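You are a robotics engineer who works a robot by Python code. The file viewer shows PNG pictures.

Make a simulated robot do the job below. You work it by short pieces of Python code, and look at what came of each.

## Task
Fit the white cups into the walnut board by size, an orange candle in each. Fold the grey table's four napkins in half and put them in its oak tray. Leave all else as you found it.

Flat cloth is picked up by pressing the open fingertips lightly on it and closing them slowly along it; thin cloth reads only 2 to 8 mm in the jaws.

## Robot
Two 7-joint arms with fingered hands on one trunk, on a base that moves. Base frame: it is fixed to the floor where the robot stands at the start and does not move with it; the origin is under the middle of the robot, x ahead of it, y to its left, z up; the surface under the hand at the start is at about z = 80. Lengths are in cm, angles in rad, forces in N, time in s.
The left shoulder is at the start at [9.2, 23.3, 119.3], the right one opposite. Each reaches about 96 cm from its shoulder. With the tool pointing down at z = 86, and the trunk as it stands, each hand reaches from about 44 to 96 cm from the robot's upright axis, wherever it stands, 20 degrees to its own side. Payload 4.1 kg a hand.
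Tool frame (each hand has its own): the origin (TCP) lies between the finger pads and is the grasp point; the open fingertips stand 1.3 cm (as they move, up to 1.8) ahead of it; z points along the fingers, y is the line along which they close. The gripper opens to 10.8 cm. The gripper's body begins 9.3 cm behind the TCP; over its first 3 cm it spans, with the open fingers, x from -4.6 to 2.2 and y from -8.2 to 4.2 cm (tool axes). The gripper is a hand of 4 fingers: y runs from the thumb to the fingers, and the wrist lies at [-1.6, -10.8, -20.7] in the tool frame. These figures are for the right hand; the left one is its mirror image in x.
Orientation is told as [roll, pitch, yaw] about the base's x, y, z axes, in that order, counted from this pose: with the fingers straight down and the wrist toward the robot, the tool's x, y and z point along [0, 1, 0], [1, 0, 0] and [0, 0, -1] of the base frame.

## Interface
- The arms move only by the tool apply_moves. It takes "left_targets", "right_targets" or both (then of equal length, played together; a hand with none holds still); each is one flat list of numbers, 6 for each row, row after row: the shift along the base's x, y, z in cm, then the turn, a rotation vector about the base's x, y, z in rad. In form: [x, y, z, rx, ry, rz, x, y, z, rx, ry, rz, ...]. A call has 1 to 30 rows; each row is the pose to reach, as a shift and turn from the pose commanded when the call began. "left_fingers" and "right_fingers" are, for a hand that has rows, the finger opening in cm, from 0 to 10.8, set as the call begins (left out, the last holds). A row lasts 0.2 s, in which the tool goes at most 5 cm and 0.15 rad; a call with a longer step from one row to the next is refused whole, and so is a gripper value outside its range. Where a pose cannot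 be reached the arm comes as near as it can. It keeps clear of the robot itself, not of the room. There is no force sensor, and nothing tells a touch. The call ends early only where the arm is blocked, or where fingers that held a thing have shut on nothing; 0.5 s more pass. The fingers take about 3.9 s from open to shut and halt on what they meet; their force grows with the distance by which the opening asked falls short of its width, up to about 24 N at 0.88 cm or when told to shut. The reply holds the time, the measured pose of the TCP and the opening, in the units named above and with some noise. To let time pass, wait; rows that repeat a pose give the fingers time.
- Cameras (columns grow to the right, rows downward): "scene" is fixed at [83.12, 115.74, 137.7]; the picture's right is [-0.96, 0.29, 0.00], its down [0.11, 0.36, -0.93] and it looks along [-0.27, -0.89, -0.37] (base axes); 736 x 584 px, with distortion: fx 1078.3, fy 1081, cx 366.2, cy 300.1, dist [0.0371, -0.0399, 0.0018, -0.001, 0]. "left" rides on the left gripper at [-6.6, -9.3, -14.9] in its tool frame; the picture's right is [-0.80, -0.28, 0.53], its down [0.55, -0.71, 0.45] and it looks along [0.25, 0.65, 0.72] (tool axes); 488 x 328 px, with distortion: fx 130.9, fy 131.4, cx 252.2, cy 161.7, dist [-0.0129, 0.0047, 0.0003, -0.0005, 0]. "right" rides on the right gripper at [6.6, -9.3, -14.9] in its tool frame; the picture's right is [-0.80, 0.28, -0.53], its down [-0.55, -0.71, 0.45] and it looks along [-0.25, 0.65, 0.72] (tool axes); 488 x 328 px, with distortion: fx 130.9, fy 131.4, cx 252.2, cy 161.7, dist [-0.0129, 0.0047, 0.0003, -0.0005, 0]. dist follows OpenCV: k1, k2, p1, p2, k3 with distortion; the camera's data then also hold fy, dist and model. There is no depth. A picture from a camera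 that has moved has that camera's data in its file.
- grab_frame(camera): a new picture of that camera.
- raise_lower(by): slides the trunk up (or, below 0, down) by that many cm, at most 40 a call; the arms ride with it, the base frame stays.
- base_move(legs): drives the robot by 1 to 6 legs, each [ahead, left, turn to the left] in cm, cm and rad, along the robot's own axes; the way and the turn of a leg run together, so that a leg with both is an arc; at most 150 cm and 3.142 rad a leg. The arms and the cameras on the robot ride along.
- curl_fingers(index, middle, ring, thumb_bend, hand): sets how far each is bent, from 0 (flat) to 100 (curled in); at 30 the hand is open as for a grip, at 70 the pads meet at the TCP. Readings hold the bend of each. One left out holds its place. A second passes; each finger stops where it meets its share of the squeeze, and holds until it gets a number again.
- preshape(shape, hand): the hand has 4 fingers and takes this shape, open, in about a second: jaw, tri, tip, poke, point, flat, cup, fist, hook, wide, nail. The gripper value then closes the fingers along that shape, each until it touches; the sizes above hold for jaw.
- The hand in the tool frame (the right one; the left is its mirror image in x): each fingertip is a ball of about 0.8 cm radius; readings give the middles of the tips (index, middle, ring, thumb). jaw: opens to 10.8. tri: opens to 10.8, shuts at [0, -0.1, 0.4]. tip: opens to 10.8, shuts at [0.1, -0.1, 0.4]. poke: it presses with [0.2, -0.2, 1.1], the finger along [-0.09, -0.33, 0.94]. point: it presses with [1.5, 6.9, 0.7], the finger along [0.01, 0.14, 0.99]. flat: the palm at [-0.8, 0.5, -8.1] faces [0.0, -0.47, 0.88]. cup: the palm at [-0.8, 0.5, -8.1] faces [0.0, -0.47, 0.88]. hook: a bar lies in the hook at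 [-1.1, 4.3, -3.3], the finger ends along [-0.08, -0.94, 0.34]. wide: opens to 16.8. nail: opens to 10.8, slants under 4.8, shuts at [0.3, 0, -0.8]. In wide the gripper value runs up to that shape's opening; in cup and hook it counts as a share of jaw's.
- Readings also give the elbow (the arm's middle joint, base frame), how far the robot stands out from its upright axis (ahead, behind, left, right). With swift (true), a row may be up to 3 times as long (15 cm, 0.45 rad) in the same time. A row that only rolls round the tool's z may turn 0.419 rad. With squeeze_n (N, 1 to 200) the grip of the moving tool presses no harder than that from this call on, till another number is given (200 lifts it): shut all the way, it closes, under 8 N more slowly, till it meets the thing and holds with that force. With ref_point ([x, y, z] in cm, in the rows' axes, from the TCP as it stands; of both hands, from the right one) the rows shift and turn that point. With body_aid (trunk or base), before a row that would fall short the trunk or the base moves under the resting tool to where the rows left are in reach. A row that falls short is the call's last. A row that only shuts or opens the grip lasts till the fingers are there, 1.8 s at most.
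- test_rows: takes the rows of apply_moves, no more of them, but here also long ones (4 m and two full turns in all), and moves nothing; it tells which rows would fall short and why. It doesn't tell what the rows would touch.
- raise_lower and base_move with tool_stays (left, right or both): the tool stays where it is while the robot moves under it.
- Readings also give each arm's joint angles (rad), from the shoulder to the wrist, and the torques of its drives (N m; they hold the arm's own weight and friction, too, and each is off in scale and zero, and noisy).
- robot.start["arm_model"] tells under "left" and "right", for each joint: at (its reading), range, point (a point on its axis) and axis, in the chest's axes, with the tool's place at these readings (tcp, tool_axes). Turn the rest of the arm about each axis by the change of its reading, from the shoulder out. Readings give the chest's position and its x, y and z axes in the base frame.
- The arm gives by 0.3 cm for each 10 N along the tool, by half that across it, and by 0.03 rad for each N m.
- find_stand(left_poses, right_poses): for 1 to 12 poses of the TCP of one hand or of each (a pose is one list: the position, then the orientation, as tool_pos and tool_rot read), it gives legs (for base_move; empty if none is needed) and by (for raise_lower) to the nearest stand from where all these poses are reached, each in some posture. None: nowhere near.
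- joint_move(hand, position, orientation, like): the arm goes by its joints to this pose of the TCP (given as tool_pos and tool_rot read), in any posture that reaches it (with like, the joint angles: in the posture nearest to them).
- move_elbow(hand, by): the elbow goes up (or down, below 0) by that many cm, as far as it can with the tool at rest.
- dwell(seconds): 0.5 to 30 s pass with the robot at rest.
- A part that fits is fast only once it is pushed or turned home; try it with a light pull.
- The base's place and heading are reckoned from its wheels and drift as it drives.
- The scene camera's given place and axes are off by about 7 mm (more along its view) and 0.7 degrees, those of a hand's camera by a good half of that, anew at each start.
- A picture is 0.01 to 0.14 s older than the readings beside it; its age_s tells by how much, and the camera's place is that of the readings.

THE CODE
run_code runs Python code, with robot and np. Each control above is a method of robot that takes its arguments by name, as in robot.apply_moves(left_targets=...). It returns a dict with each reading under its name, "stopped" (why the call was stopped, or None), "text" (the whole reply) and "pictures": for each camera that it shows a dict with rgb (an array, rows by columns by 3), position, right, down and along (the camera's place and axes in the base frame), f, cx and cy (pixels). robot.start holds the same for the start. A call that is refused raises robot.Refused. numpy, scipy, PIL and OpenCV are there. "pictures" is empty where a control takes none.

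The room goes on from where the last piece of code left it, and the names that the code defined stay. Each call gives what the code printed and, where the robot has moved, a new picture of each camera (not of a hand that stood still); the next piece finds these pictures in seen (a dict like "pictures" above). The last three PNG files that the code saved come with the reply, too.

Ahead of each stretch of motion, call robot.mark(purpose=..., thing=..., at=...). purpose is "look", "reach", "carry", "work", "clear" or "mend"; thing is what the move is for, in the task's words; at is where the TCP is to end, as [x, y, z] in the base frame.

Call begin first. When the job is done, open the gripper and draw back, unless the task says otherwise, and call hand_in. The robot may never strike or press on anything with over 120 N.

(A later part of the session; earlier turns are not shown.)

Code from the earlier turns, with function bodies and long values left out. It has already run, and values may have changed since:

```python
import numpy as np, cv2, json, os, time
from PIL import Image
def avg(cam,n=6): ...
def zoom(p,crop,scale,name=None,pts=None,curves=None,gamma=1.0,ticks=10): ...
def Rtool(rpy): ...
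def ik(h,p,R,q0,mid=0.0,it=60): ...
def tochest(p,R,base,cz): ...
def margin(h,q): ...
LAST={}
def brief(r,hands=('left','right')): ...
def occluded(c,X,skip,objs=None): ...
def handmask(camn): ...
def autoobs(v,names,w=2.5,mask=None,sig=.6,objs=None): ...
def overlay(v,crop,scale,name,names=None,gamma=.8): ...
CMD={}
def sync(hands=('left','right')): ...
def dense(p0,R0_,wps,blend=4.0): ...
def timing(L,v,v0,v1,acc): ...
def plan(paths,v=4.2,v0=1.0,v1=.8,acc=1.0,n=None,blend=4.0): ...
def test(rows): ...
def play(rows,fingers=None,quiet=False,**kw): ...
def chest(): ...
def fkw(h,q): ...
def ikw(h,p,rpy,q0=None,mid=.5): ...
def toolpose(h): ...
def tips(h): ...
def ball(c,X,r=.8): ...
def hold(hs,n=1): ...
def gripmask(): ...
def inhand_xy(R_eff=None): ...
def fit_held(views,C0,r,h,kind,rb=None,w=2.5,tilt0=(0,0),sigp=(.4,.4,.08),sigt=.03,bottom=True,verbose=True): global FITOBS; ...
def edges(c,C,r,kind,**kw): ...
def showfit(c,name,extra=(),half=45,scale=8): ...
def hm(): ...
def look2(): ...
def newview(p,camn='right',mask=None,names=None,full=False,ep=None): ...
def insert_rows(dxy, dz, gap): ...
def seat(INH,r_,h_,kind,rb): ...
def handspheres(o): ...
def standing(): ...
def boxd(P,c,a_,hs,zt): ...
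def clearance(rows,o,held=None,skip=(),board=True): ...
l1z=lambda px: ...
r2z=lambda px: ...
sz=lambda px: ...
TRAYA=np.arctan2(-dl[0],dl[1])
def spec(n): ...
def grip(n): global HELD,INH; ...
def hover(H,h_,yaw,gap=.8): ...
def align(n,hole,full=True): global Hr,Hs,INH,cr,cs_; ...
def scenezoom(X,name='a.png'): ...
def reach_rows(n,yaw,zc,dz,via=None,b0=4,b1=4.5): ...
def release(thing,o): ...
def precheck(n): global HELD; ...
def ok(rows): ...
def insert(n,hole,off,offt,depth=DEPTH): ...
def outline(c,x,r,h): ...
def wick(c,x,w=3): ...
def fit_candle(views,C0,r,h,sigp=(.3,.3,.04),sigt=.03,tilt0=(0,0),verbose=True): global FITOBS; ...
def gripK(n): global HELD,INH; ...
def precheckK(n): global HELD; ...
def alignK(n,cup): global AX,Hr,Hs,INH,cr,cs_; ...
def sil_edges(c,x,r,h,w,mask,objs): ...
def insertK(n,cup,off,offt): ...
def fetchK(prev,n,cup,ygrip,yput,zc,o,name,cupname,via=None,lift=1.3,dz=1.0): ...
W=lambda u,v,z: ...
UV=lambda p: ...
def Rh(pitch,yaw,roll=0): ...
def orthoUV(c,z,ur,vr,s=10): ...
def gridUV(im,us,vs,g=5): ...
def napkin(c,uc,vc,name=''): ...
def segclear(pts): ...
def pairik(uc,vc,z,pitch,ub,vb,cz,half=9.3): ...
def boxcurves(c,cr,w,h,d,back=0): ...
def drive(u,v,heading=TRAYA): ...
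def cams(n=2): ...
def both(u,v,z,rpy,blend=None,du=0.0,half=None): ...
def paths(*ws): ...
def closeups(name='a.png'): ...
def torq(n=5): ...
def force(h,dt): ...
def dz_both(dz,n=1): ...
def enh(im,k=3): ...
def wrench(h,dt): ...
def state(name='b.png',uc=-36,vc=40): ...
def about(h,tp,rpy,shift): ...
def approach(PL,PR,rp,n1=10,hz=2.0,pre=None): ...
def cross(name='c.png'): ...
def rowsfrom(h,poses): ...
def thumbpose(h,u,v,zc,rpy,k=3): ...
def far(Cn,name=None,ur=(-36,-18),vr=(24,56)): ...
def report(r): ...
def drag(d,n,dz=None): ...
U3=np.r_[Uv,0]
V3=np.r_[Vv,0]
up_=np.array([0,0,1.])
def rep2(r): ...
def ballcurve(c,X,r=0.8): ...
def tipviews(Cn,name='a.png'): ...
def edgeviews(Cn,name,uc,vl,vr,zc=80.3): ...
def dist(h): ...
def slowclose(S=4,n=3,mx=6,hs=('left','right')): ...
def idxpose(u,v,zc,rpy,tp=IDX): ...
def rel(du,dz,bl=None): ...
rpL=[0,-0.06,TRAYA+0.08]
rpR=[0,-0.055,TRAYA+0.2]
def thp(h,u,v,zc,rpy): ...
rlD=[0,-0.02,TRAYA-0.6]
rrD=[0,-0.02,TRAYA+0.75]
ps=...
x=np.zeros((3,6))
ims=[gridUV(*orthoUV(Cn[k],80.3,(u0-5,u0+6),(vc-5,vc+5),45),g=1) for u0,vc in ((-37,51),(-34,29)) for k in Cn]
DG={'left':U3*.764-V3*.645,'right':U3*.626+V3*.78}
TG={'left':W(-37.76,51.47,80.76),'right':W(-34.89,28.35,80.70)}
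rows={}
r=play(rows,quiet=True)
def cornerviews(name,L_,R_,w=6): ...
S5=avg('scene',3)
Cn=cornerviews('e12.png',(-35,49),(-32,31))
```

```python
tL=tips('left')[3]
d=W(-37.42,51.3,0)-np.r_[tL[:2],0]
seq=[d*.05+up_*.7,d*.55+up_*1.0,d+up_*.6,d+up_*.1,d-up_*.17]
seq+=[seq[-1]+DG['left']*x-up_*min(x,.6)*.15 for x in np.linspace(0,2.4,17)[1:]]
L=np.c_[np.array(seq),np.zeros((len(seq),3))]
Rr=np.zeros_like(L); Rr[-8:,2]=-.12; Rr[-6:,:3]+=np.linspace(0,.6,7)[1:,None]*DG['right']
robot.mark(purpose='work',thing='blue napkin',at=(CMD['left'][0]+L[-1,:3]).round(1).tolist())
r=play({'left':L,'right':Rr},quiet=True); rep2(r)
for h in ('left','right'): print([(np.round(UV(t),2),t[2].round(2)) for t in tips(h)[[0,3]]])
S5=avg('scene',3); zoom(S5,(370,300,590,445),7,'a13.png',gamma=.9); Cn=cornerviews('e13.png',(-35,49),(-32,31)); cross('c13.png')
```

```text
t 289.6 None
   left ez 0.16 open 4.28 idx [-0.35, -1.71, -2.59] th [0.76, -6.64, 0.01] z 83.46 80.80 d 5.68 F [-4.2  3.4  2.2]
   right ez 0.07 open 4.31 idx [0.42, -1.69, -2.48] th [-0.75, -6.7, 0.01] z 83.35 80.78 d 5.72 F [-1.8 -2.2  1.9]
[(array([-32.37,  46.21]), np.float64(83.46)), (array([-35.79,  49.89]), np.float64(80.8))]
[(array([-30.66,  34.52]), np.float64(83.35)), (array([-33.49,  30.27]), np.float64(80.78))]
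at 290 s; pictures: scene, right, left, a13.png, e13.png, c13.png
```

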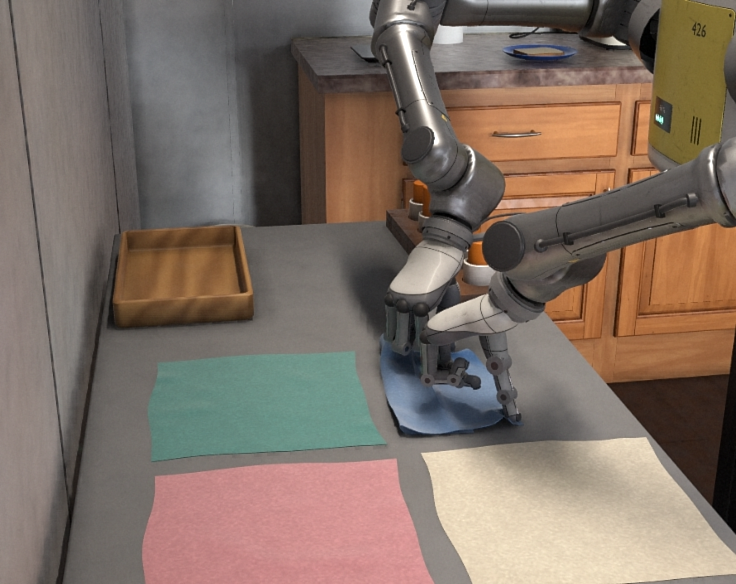

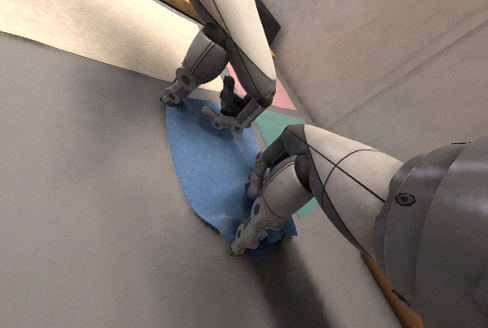

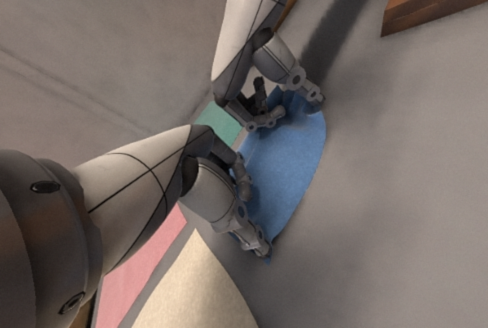

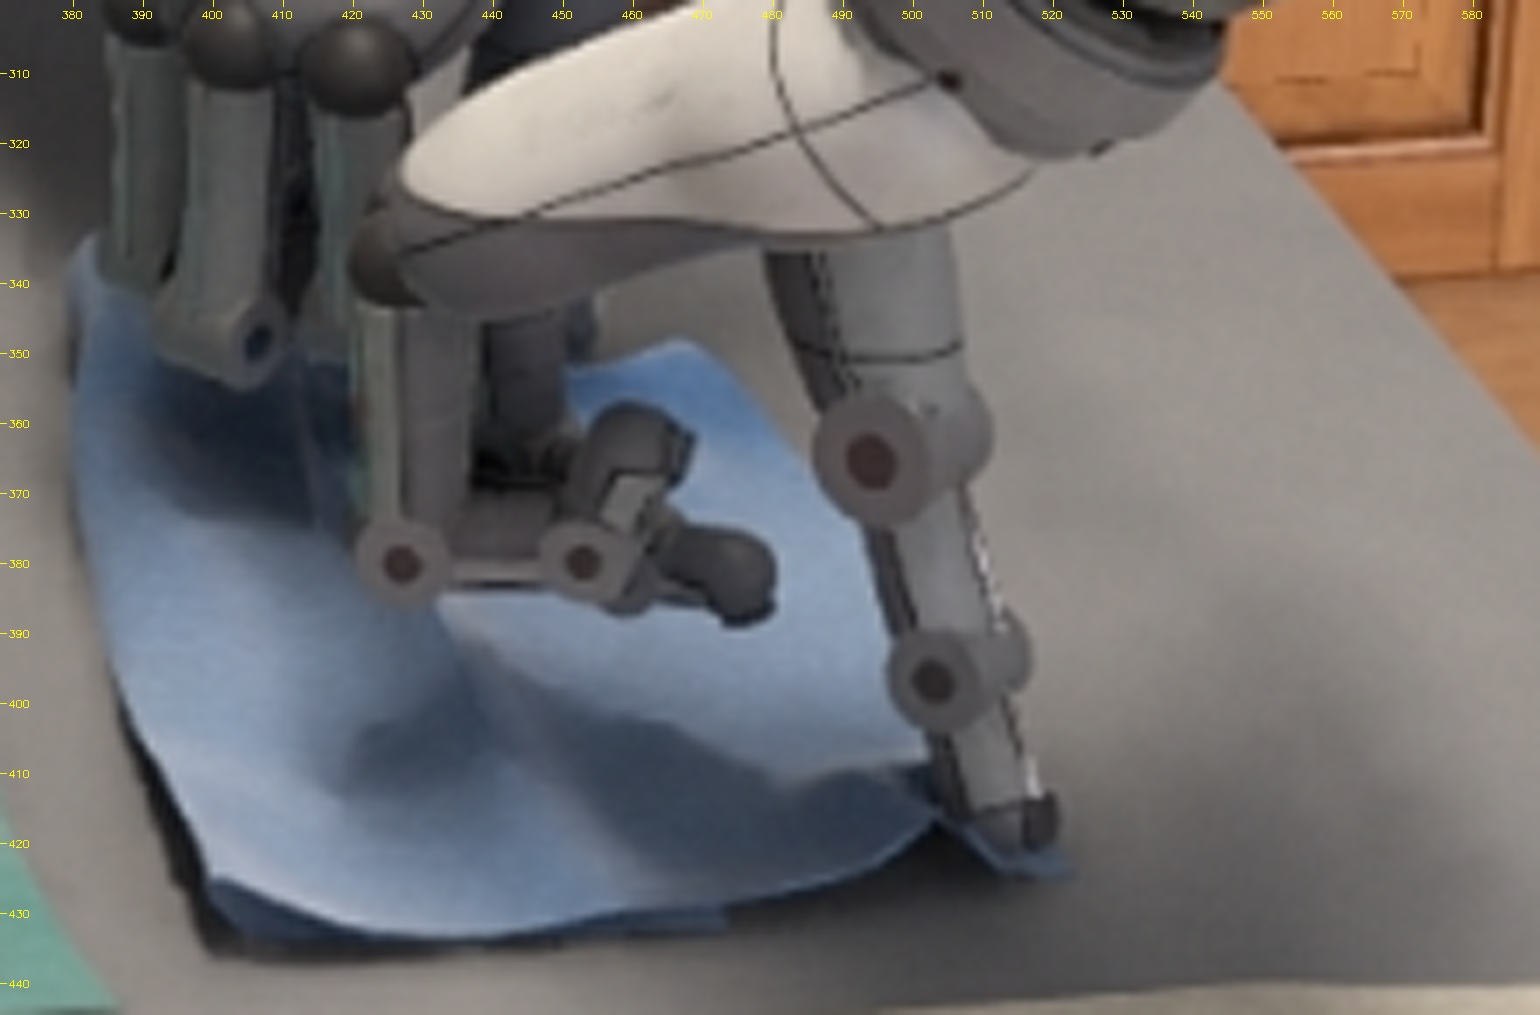

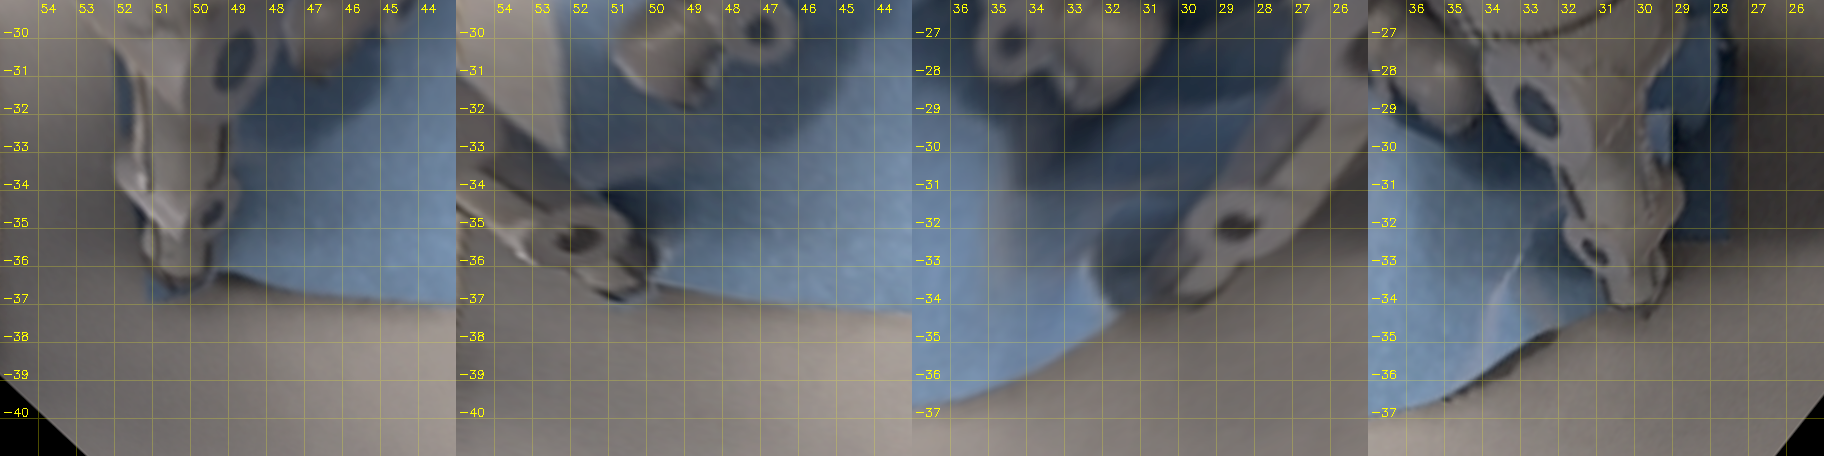

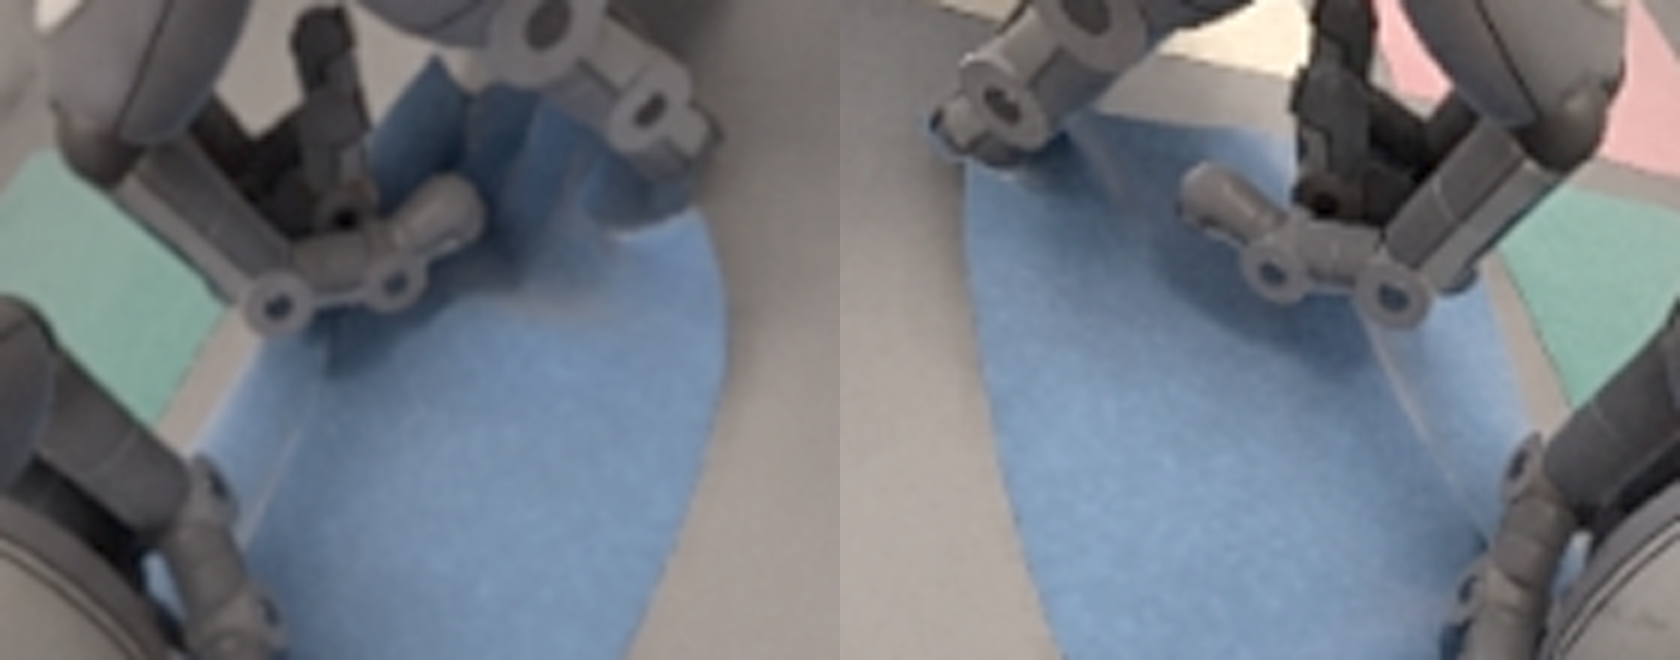

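```python
def upd(r): LAST.update({k:v for k,v in r.items() if k not in('pictures','text')})
def thinfo(h,T0):
    T=tips(h); e=np.array(LAST[h+'_tool_pos'])-CMD[h][0]; d=T[3]-T0
    print('  t %.1f'%LAST['time_s'],h,'adv %.2f'%(d@DG[h]),'zth %.2f zi %.2f'%(T[3][2],T[0][2]),'ez %.2f'%e[2],'th',LAST[h+'_fingertips'][3],'idx',LAST[h+'_fingertips'][0],LAST[h+'_bend'])
    return d,e
def follow(h,T0,adv,ymin,mx=8,lead=0.5,ezt=0.14):
    for i in range(mx):
        d,e=thinfo(h,T0); y=LAST[h+'_fingertips'][3][1]; rem=max(ymin-y,0)
        yax=CMD[h][1][:,1].copy(); yax[2]=0
        mv=DG[h]*adv-np.r_[d[:2],0]-yax*min(lead,rem)
        dz=np.clip(e[2]-ezt,-.1,.25)
        if rem<.25 and np.linalg.norm(mv)<.35: break
        n=int(max(2,np.ceil(np.linalg.norm(mv)/.35))); f=np.linspace(1/n,1,n)[:,None]
        r=play({h:f*np.r_[mv[:2],dz,0,0,0]},quiet=True)
TL0=tips('left')[3].copy()
robot.mark(purpose='reach',thing='blue napkin',at=(CMD['left'][0]-DG['left']*4.5).round(1).tolist())
r=robot.curl_fingers(hand='left',thumb_bend=47); upd(r)
follow('left',TL0,1.0,-3.9,mx=5)
S5=avg('scene',3); zoom(S5,(430,330,590,445),9,'a14.png',gamma=.8); cross('c14.png')
```

```text
t 290.4 left adv -0.24 zth 80.76 zi 83.40 ez 0.11 th [0.79, -6.97, -0.03] idx [-0.35, -1.71, -2.59] [84.0, 93.0, 95.0, 14.0]
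  t 291.4 left adv 0.29 zth 80.78 zi 83.33 ez 0.07 th [0.93, -7.11, -0.12] idx [-0.35, -1.71, -2.59] [84.0, 93.0, 95.0, 13.0]
  t 292.3 left adv 0.53 zth 80.77 zi 83.32 ez 0.13 th [0.93, -7.11, -0.12] idx [-0.35, -1.71, -2.59] [84.0, 93.0, 95.0, 13.0]
  t 292.7 left adv 0.54 zth 80.76 zi 83.31 ez 0.13 th [0.93, -7.11, -0.12] idx [-0.35, -1.71, -2.59] [84.0, 93.0, 95.0, 13.0]
  t 293.3 left adv 0.53 zth 80.77 zi 83.32 ez 0.15 th [0.93, -7.11, -0.12] idx [-0.35, -1.71, -2.59] [84.0, 93.0, 95.0, 13.0]
at 294 s; pictures: scene, left, a14.png, c14.png
```

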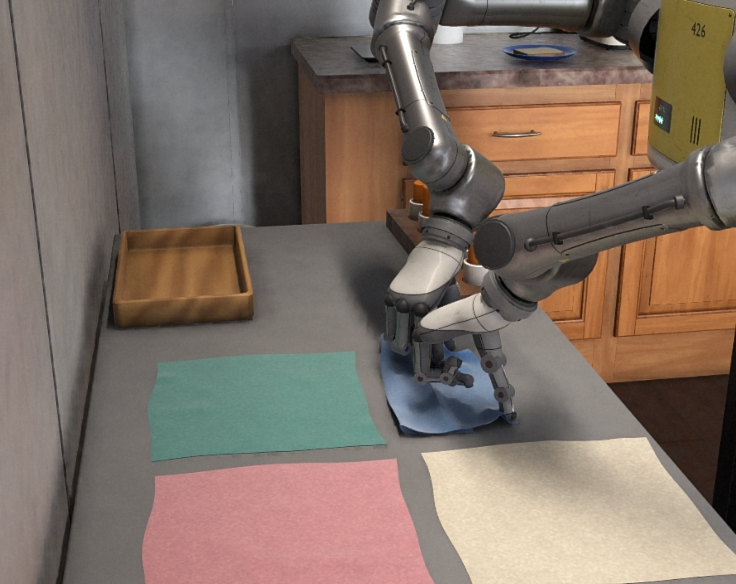

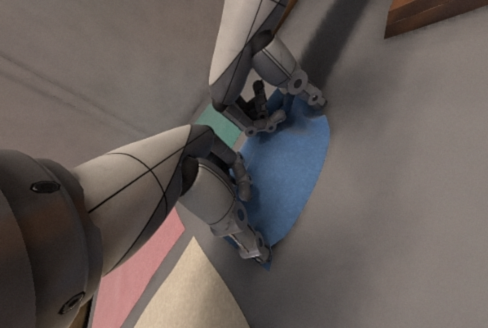

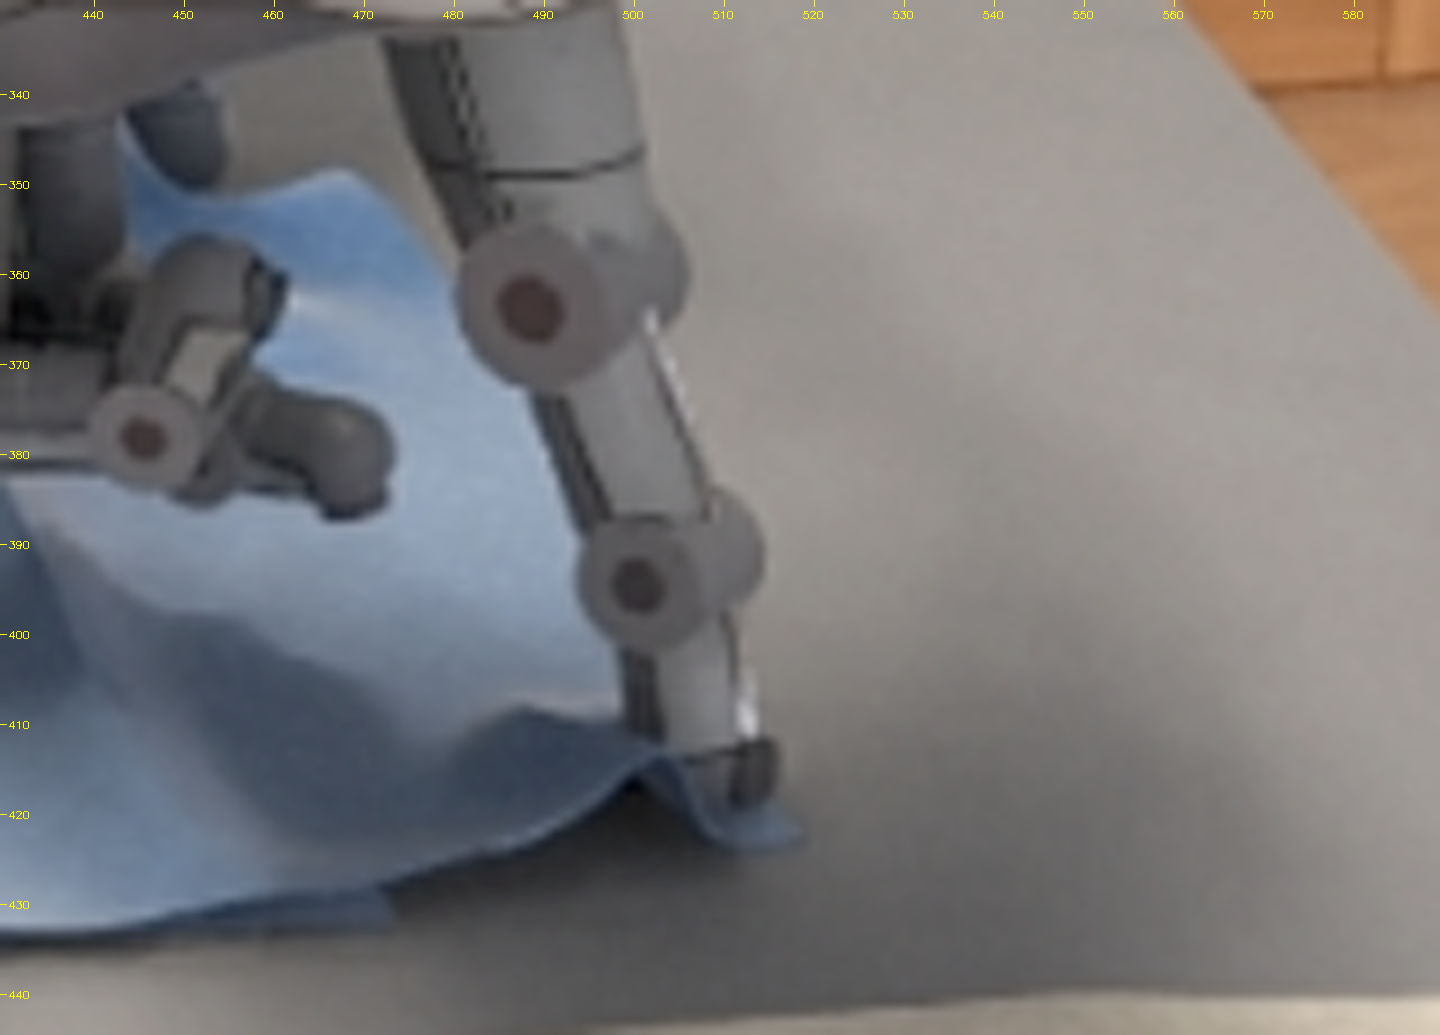

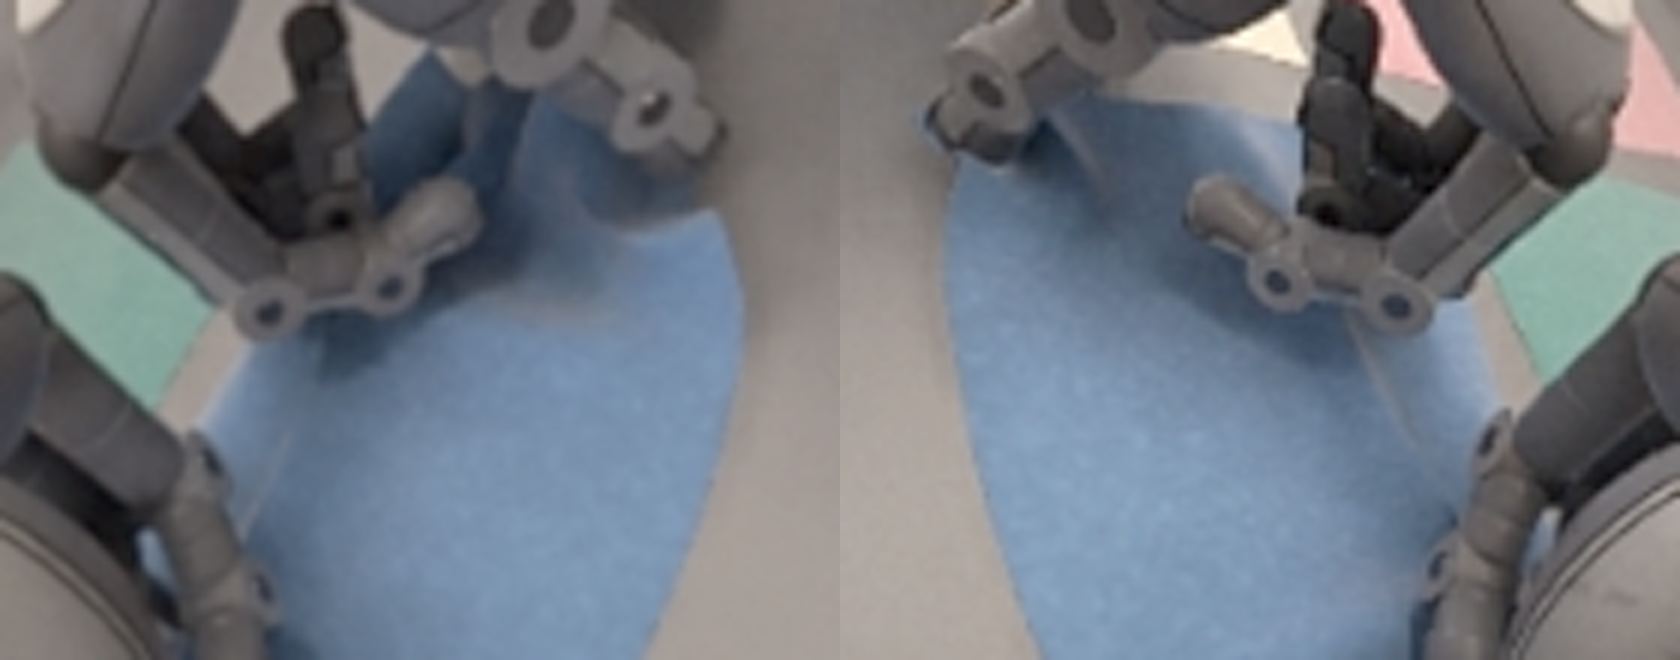

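```python
TL0=tips('left')[3].copy()
def retreat(h,dist,n,dz=0):
    yax=CMD[h][1][:,1].copy(); yax[2]=0; f=np.linspace(1/n,1,n)[:,None]
    return play({h:f*np.r_[-yax[:2]*dist,dz,0,0,0]},quiet=True)
r=retreat('left',1.0,5,0.05); thinfo('left',TL0)
```

```text
t 295.3 left adv -0.33 zth 80.84 zi 83.47 ez 0.24 th [0.8, -6.49, -0.03] idx [-0.35, -1.71, -2.59] [84.0, 93.0, 95.0, 18.0]
at 295 s; pictures: scene, left
```

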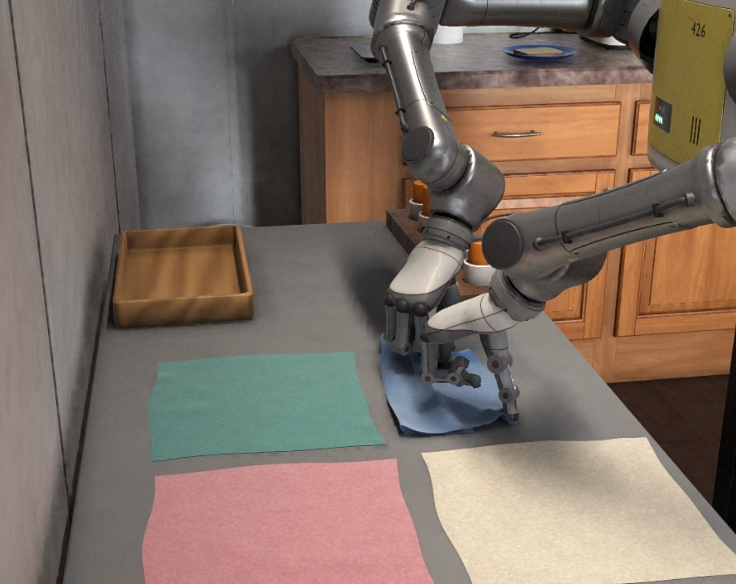

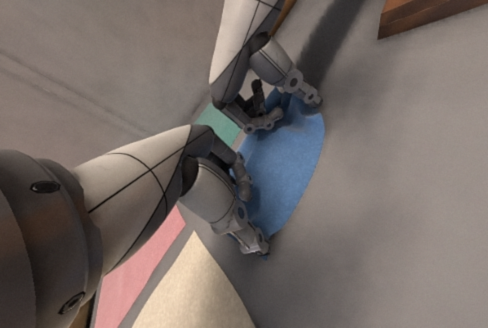

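```python
for i in range(4):
    d,e=thinfo('left',TL0)
    if LAST['left_fingertips'][3][1]>-4.2 or d@DG['left']<-0.8: break
    r=retreat('left',0.7,4,float(np.clip(e[2]-.12+.08,-.1,.3)))
thinfo('left',TL0)
S5=avg('scene',3); zoom(S5,(430,330,590,445),9,'a15.png',gamma=.8)
```

```text
t 295.3 left adv -0.33 zth 80.84 zi 83.47 ez 0.24 th [0.8, -6.49, -0.03] idx [-0.35, -1.71, -2.59] [84.0, 93.0, 95.0, 18.0]
  t 296.3 left adv -0.93 zth 80.81 zi 83.57 ez 0.14 th [0.81, -6.4, 0.08] idx [-0.35, -1.71, -2.59] [84.0, 93.0, 95.0, 22.0]
  t 296.3 left adv -0.93 zth 80.81 zi 83.57 ez 0.14 th [0.81, -6.4, 0.08] idx [-0.35, -1.71, -2.59] [84.0, 93.0, 95.0, 22.0]
at 296 s; pictures: scene, left, a15.png
```

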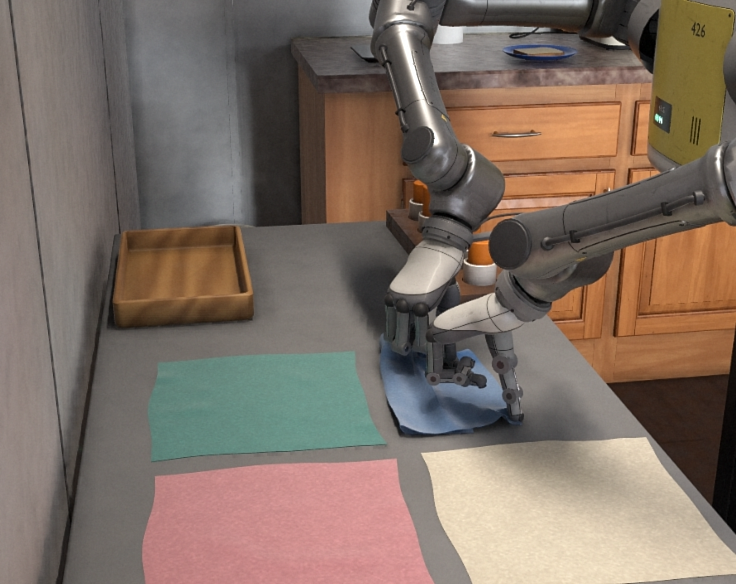

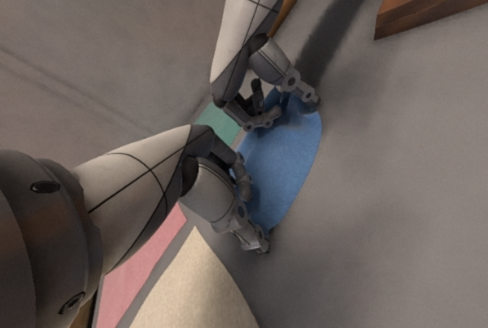

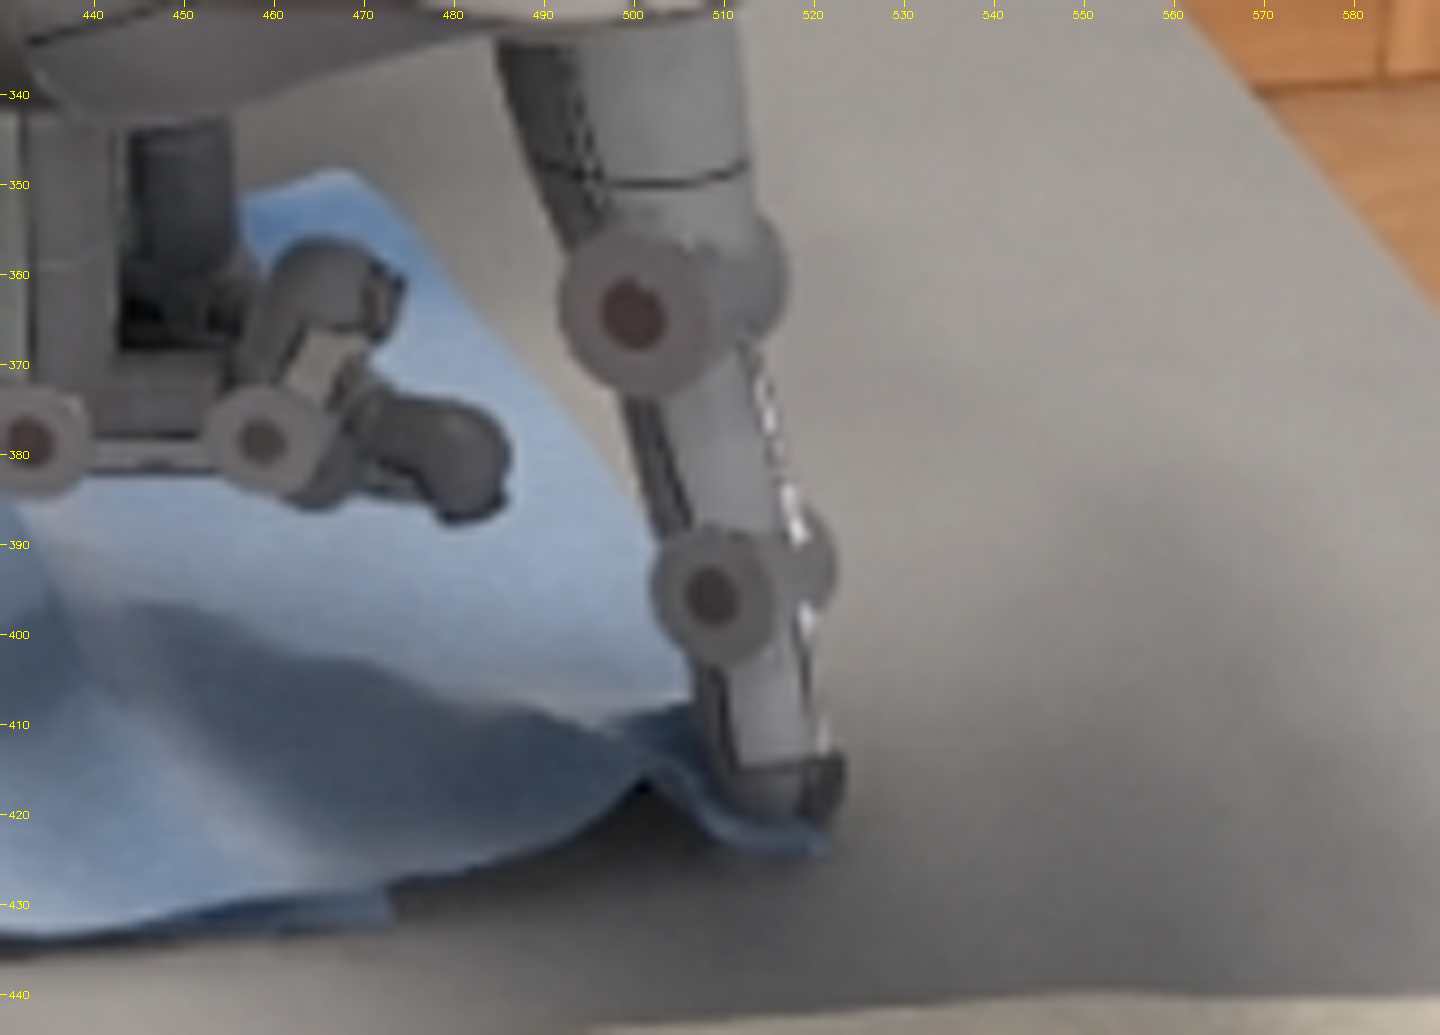

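```python
seq=[DG['left']*x-up_*min(x,.8)*.2 for x in np.linspace(0,2.1,14)[1:]]
seq+=[seq[-1]+up_*z for z in (.35,.9,1.7,2.2)]
L=np.c_[np.array(seq),np.zeros((len(seq),3))]
robot.mark(purpose='work',thing='blue napkin',at=(CMD['left'][0]+L[-1,:3]).round(1).tolist())
r=play({'left':L},quiet=True); thinfo('left',TL0)
S5=avg('scene',3); zoom(S5,(430,330,590,445),9,'a16.png',gamma=.8); Cn=cornerviews('e16.png',(-35,49),(-32,31)); cross('c16.png')
```

```text
t 300.0 left adv 0.85 zth 82.72 zi 85.46 ez 0.00 th [0.85, -6.58, 0.04] idx [-0.35, -1.71, -2.59] [84.0, 93.0, 95.0, 21.0]
at 300 s; pictures: scene, left, a16.png, e16.png, c16.png
```

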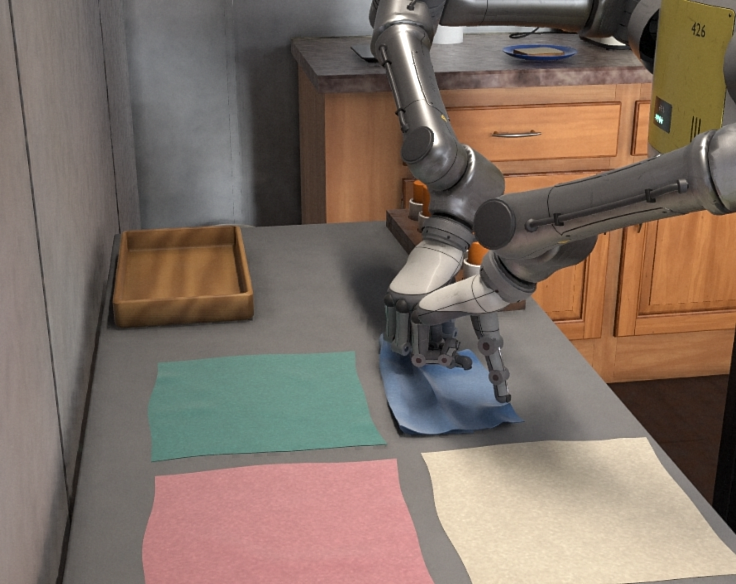

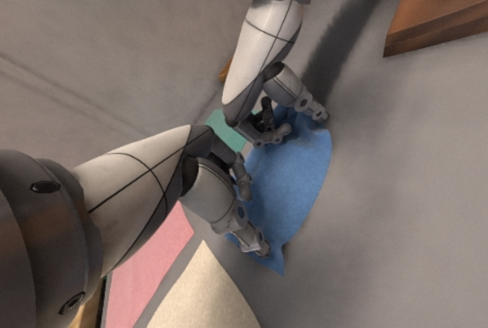

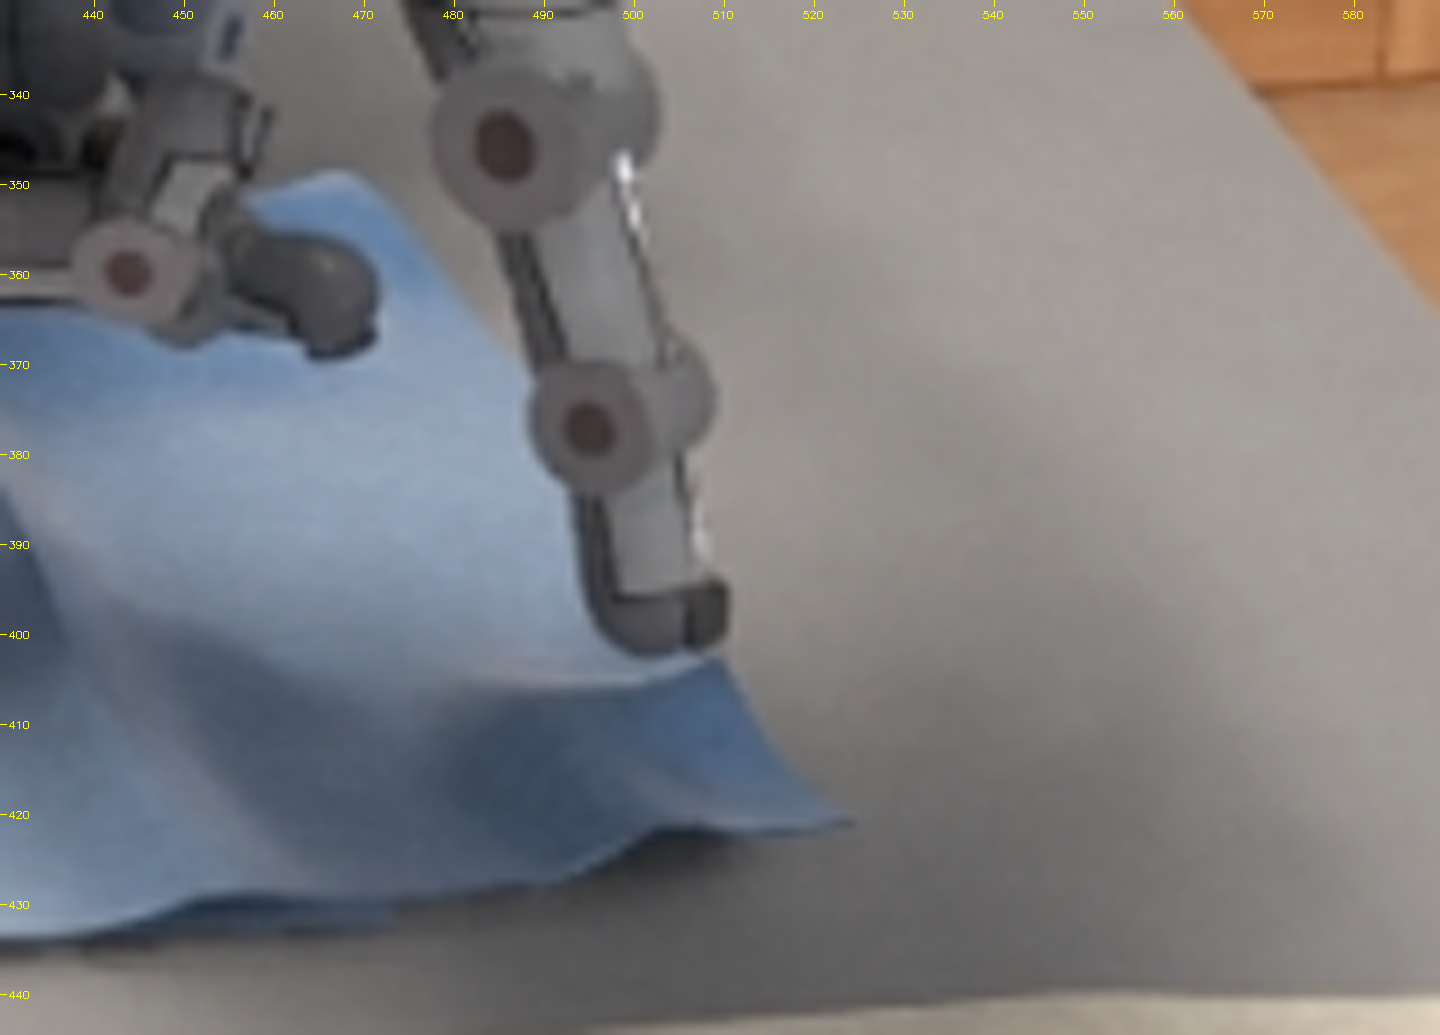

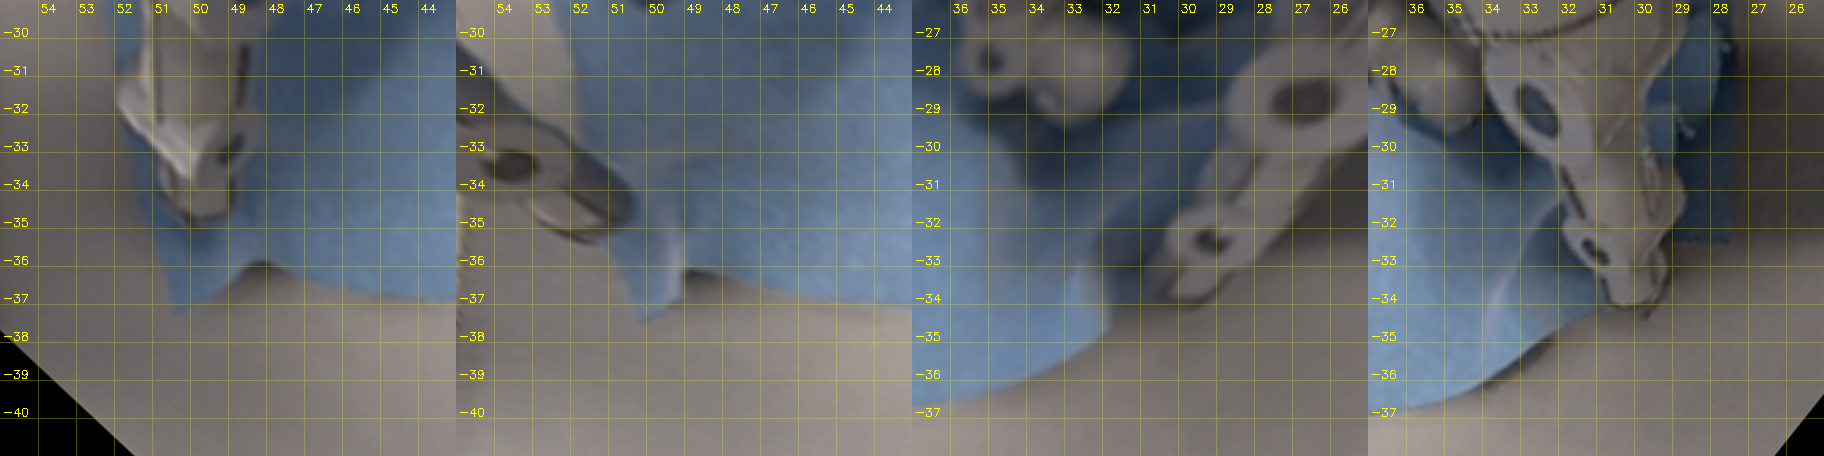

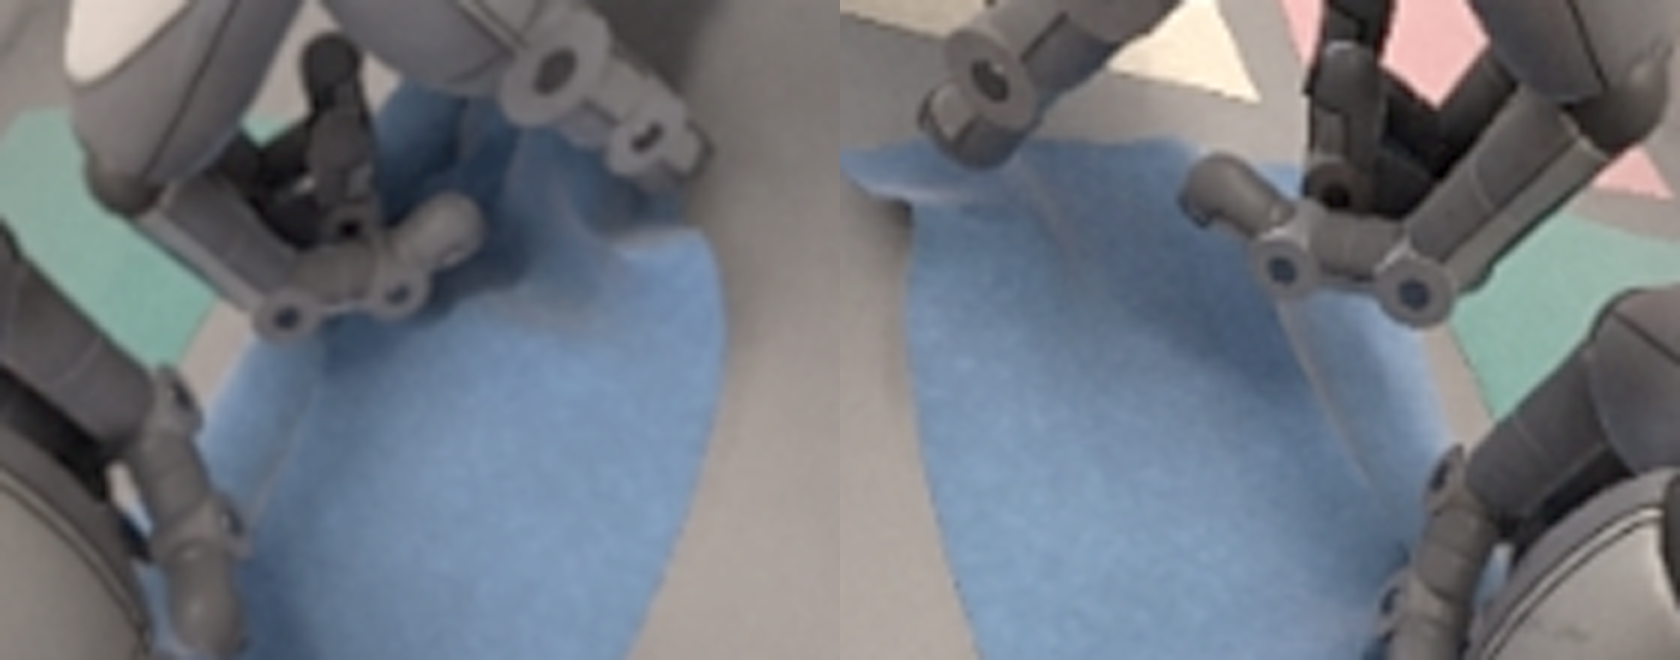

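```python
ylL=TRAYA-0.62; rq=[0,0,ylL]
yaxL=Rtool(rq)[:,1]
Tth=W(-36.95,50.2,0); tp=np.array([0.35,-3.75,0.27])
PL=Tth-Rtool(rq)@tp; PL[2]=82.6
rows=plan({'left':[(CMD['left'][0]+[0,0,1.2]-yaxL*.8,rq,1.0),(PL+[0,0,.8],rq,.6),(PL,rq)]},n=8,v=2,v0=.6,v1=.3,acc=.5)
robot.mark(purpose='reach',thing='blue napkin',at=PL.round(1).tolist())
r=play(rows,{'left':5.9},quiet=True); thinfo('left',TL0)
print([(np.round(UV(t),2),t[2].round(2)) for t in tips('left')[[0,3]]])
S5=avg('scene',3); zoom(S5,(430,330,590,445),9,'a17.png',gamma=.8); Cn=cornerviews('e17.png',(-35,49),(-32,31))
```

```text
t 302.1 left adv -1.67 zth 82.35 zi 82.16 ez 0.05 th [0.37, -3.75, 0.29] idx [-0.04, 3.72, 0.5] [48.0, 93.0, 95.0, 44.0]
[(array([-31.09,  45.56]), np.float64(82.16)), (array([-36.94,  50.22]), np.float64(82.35))]
at 302 s; pictures: scene, left, a17.png, e17.png
```

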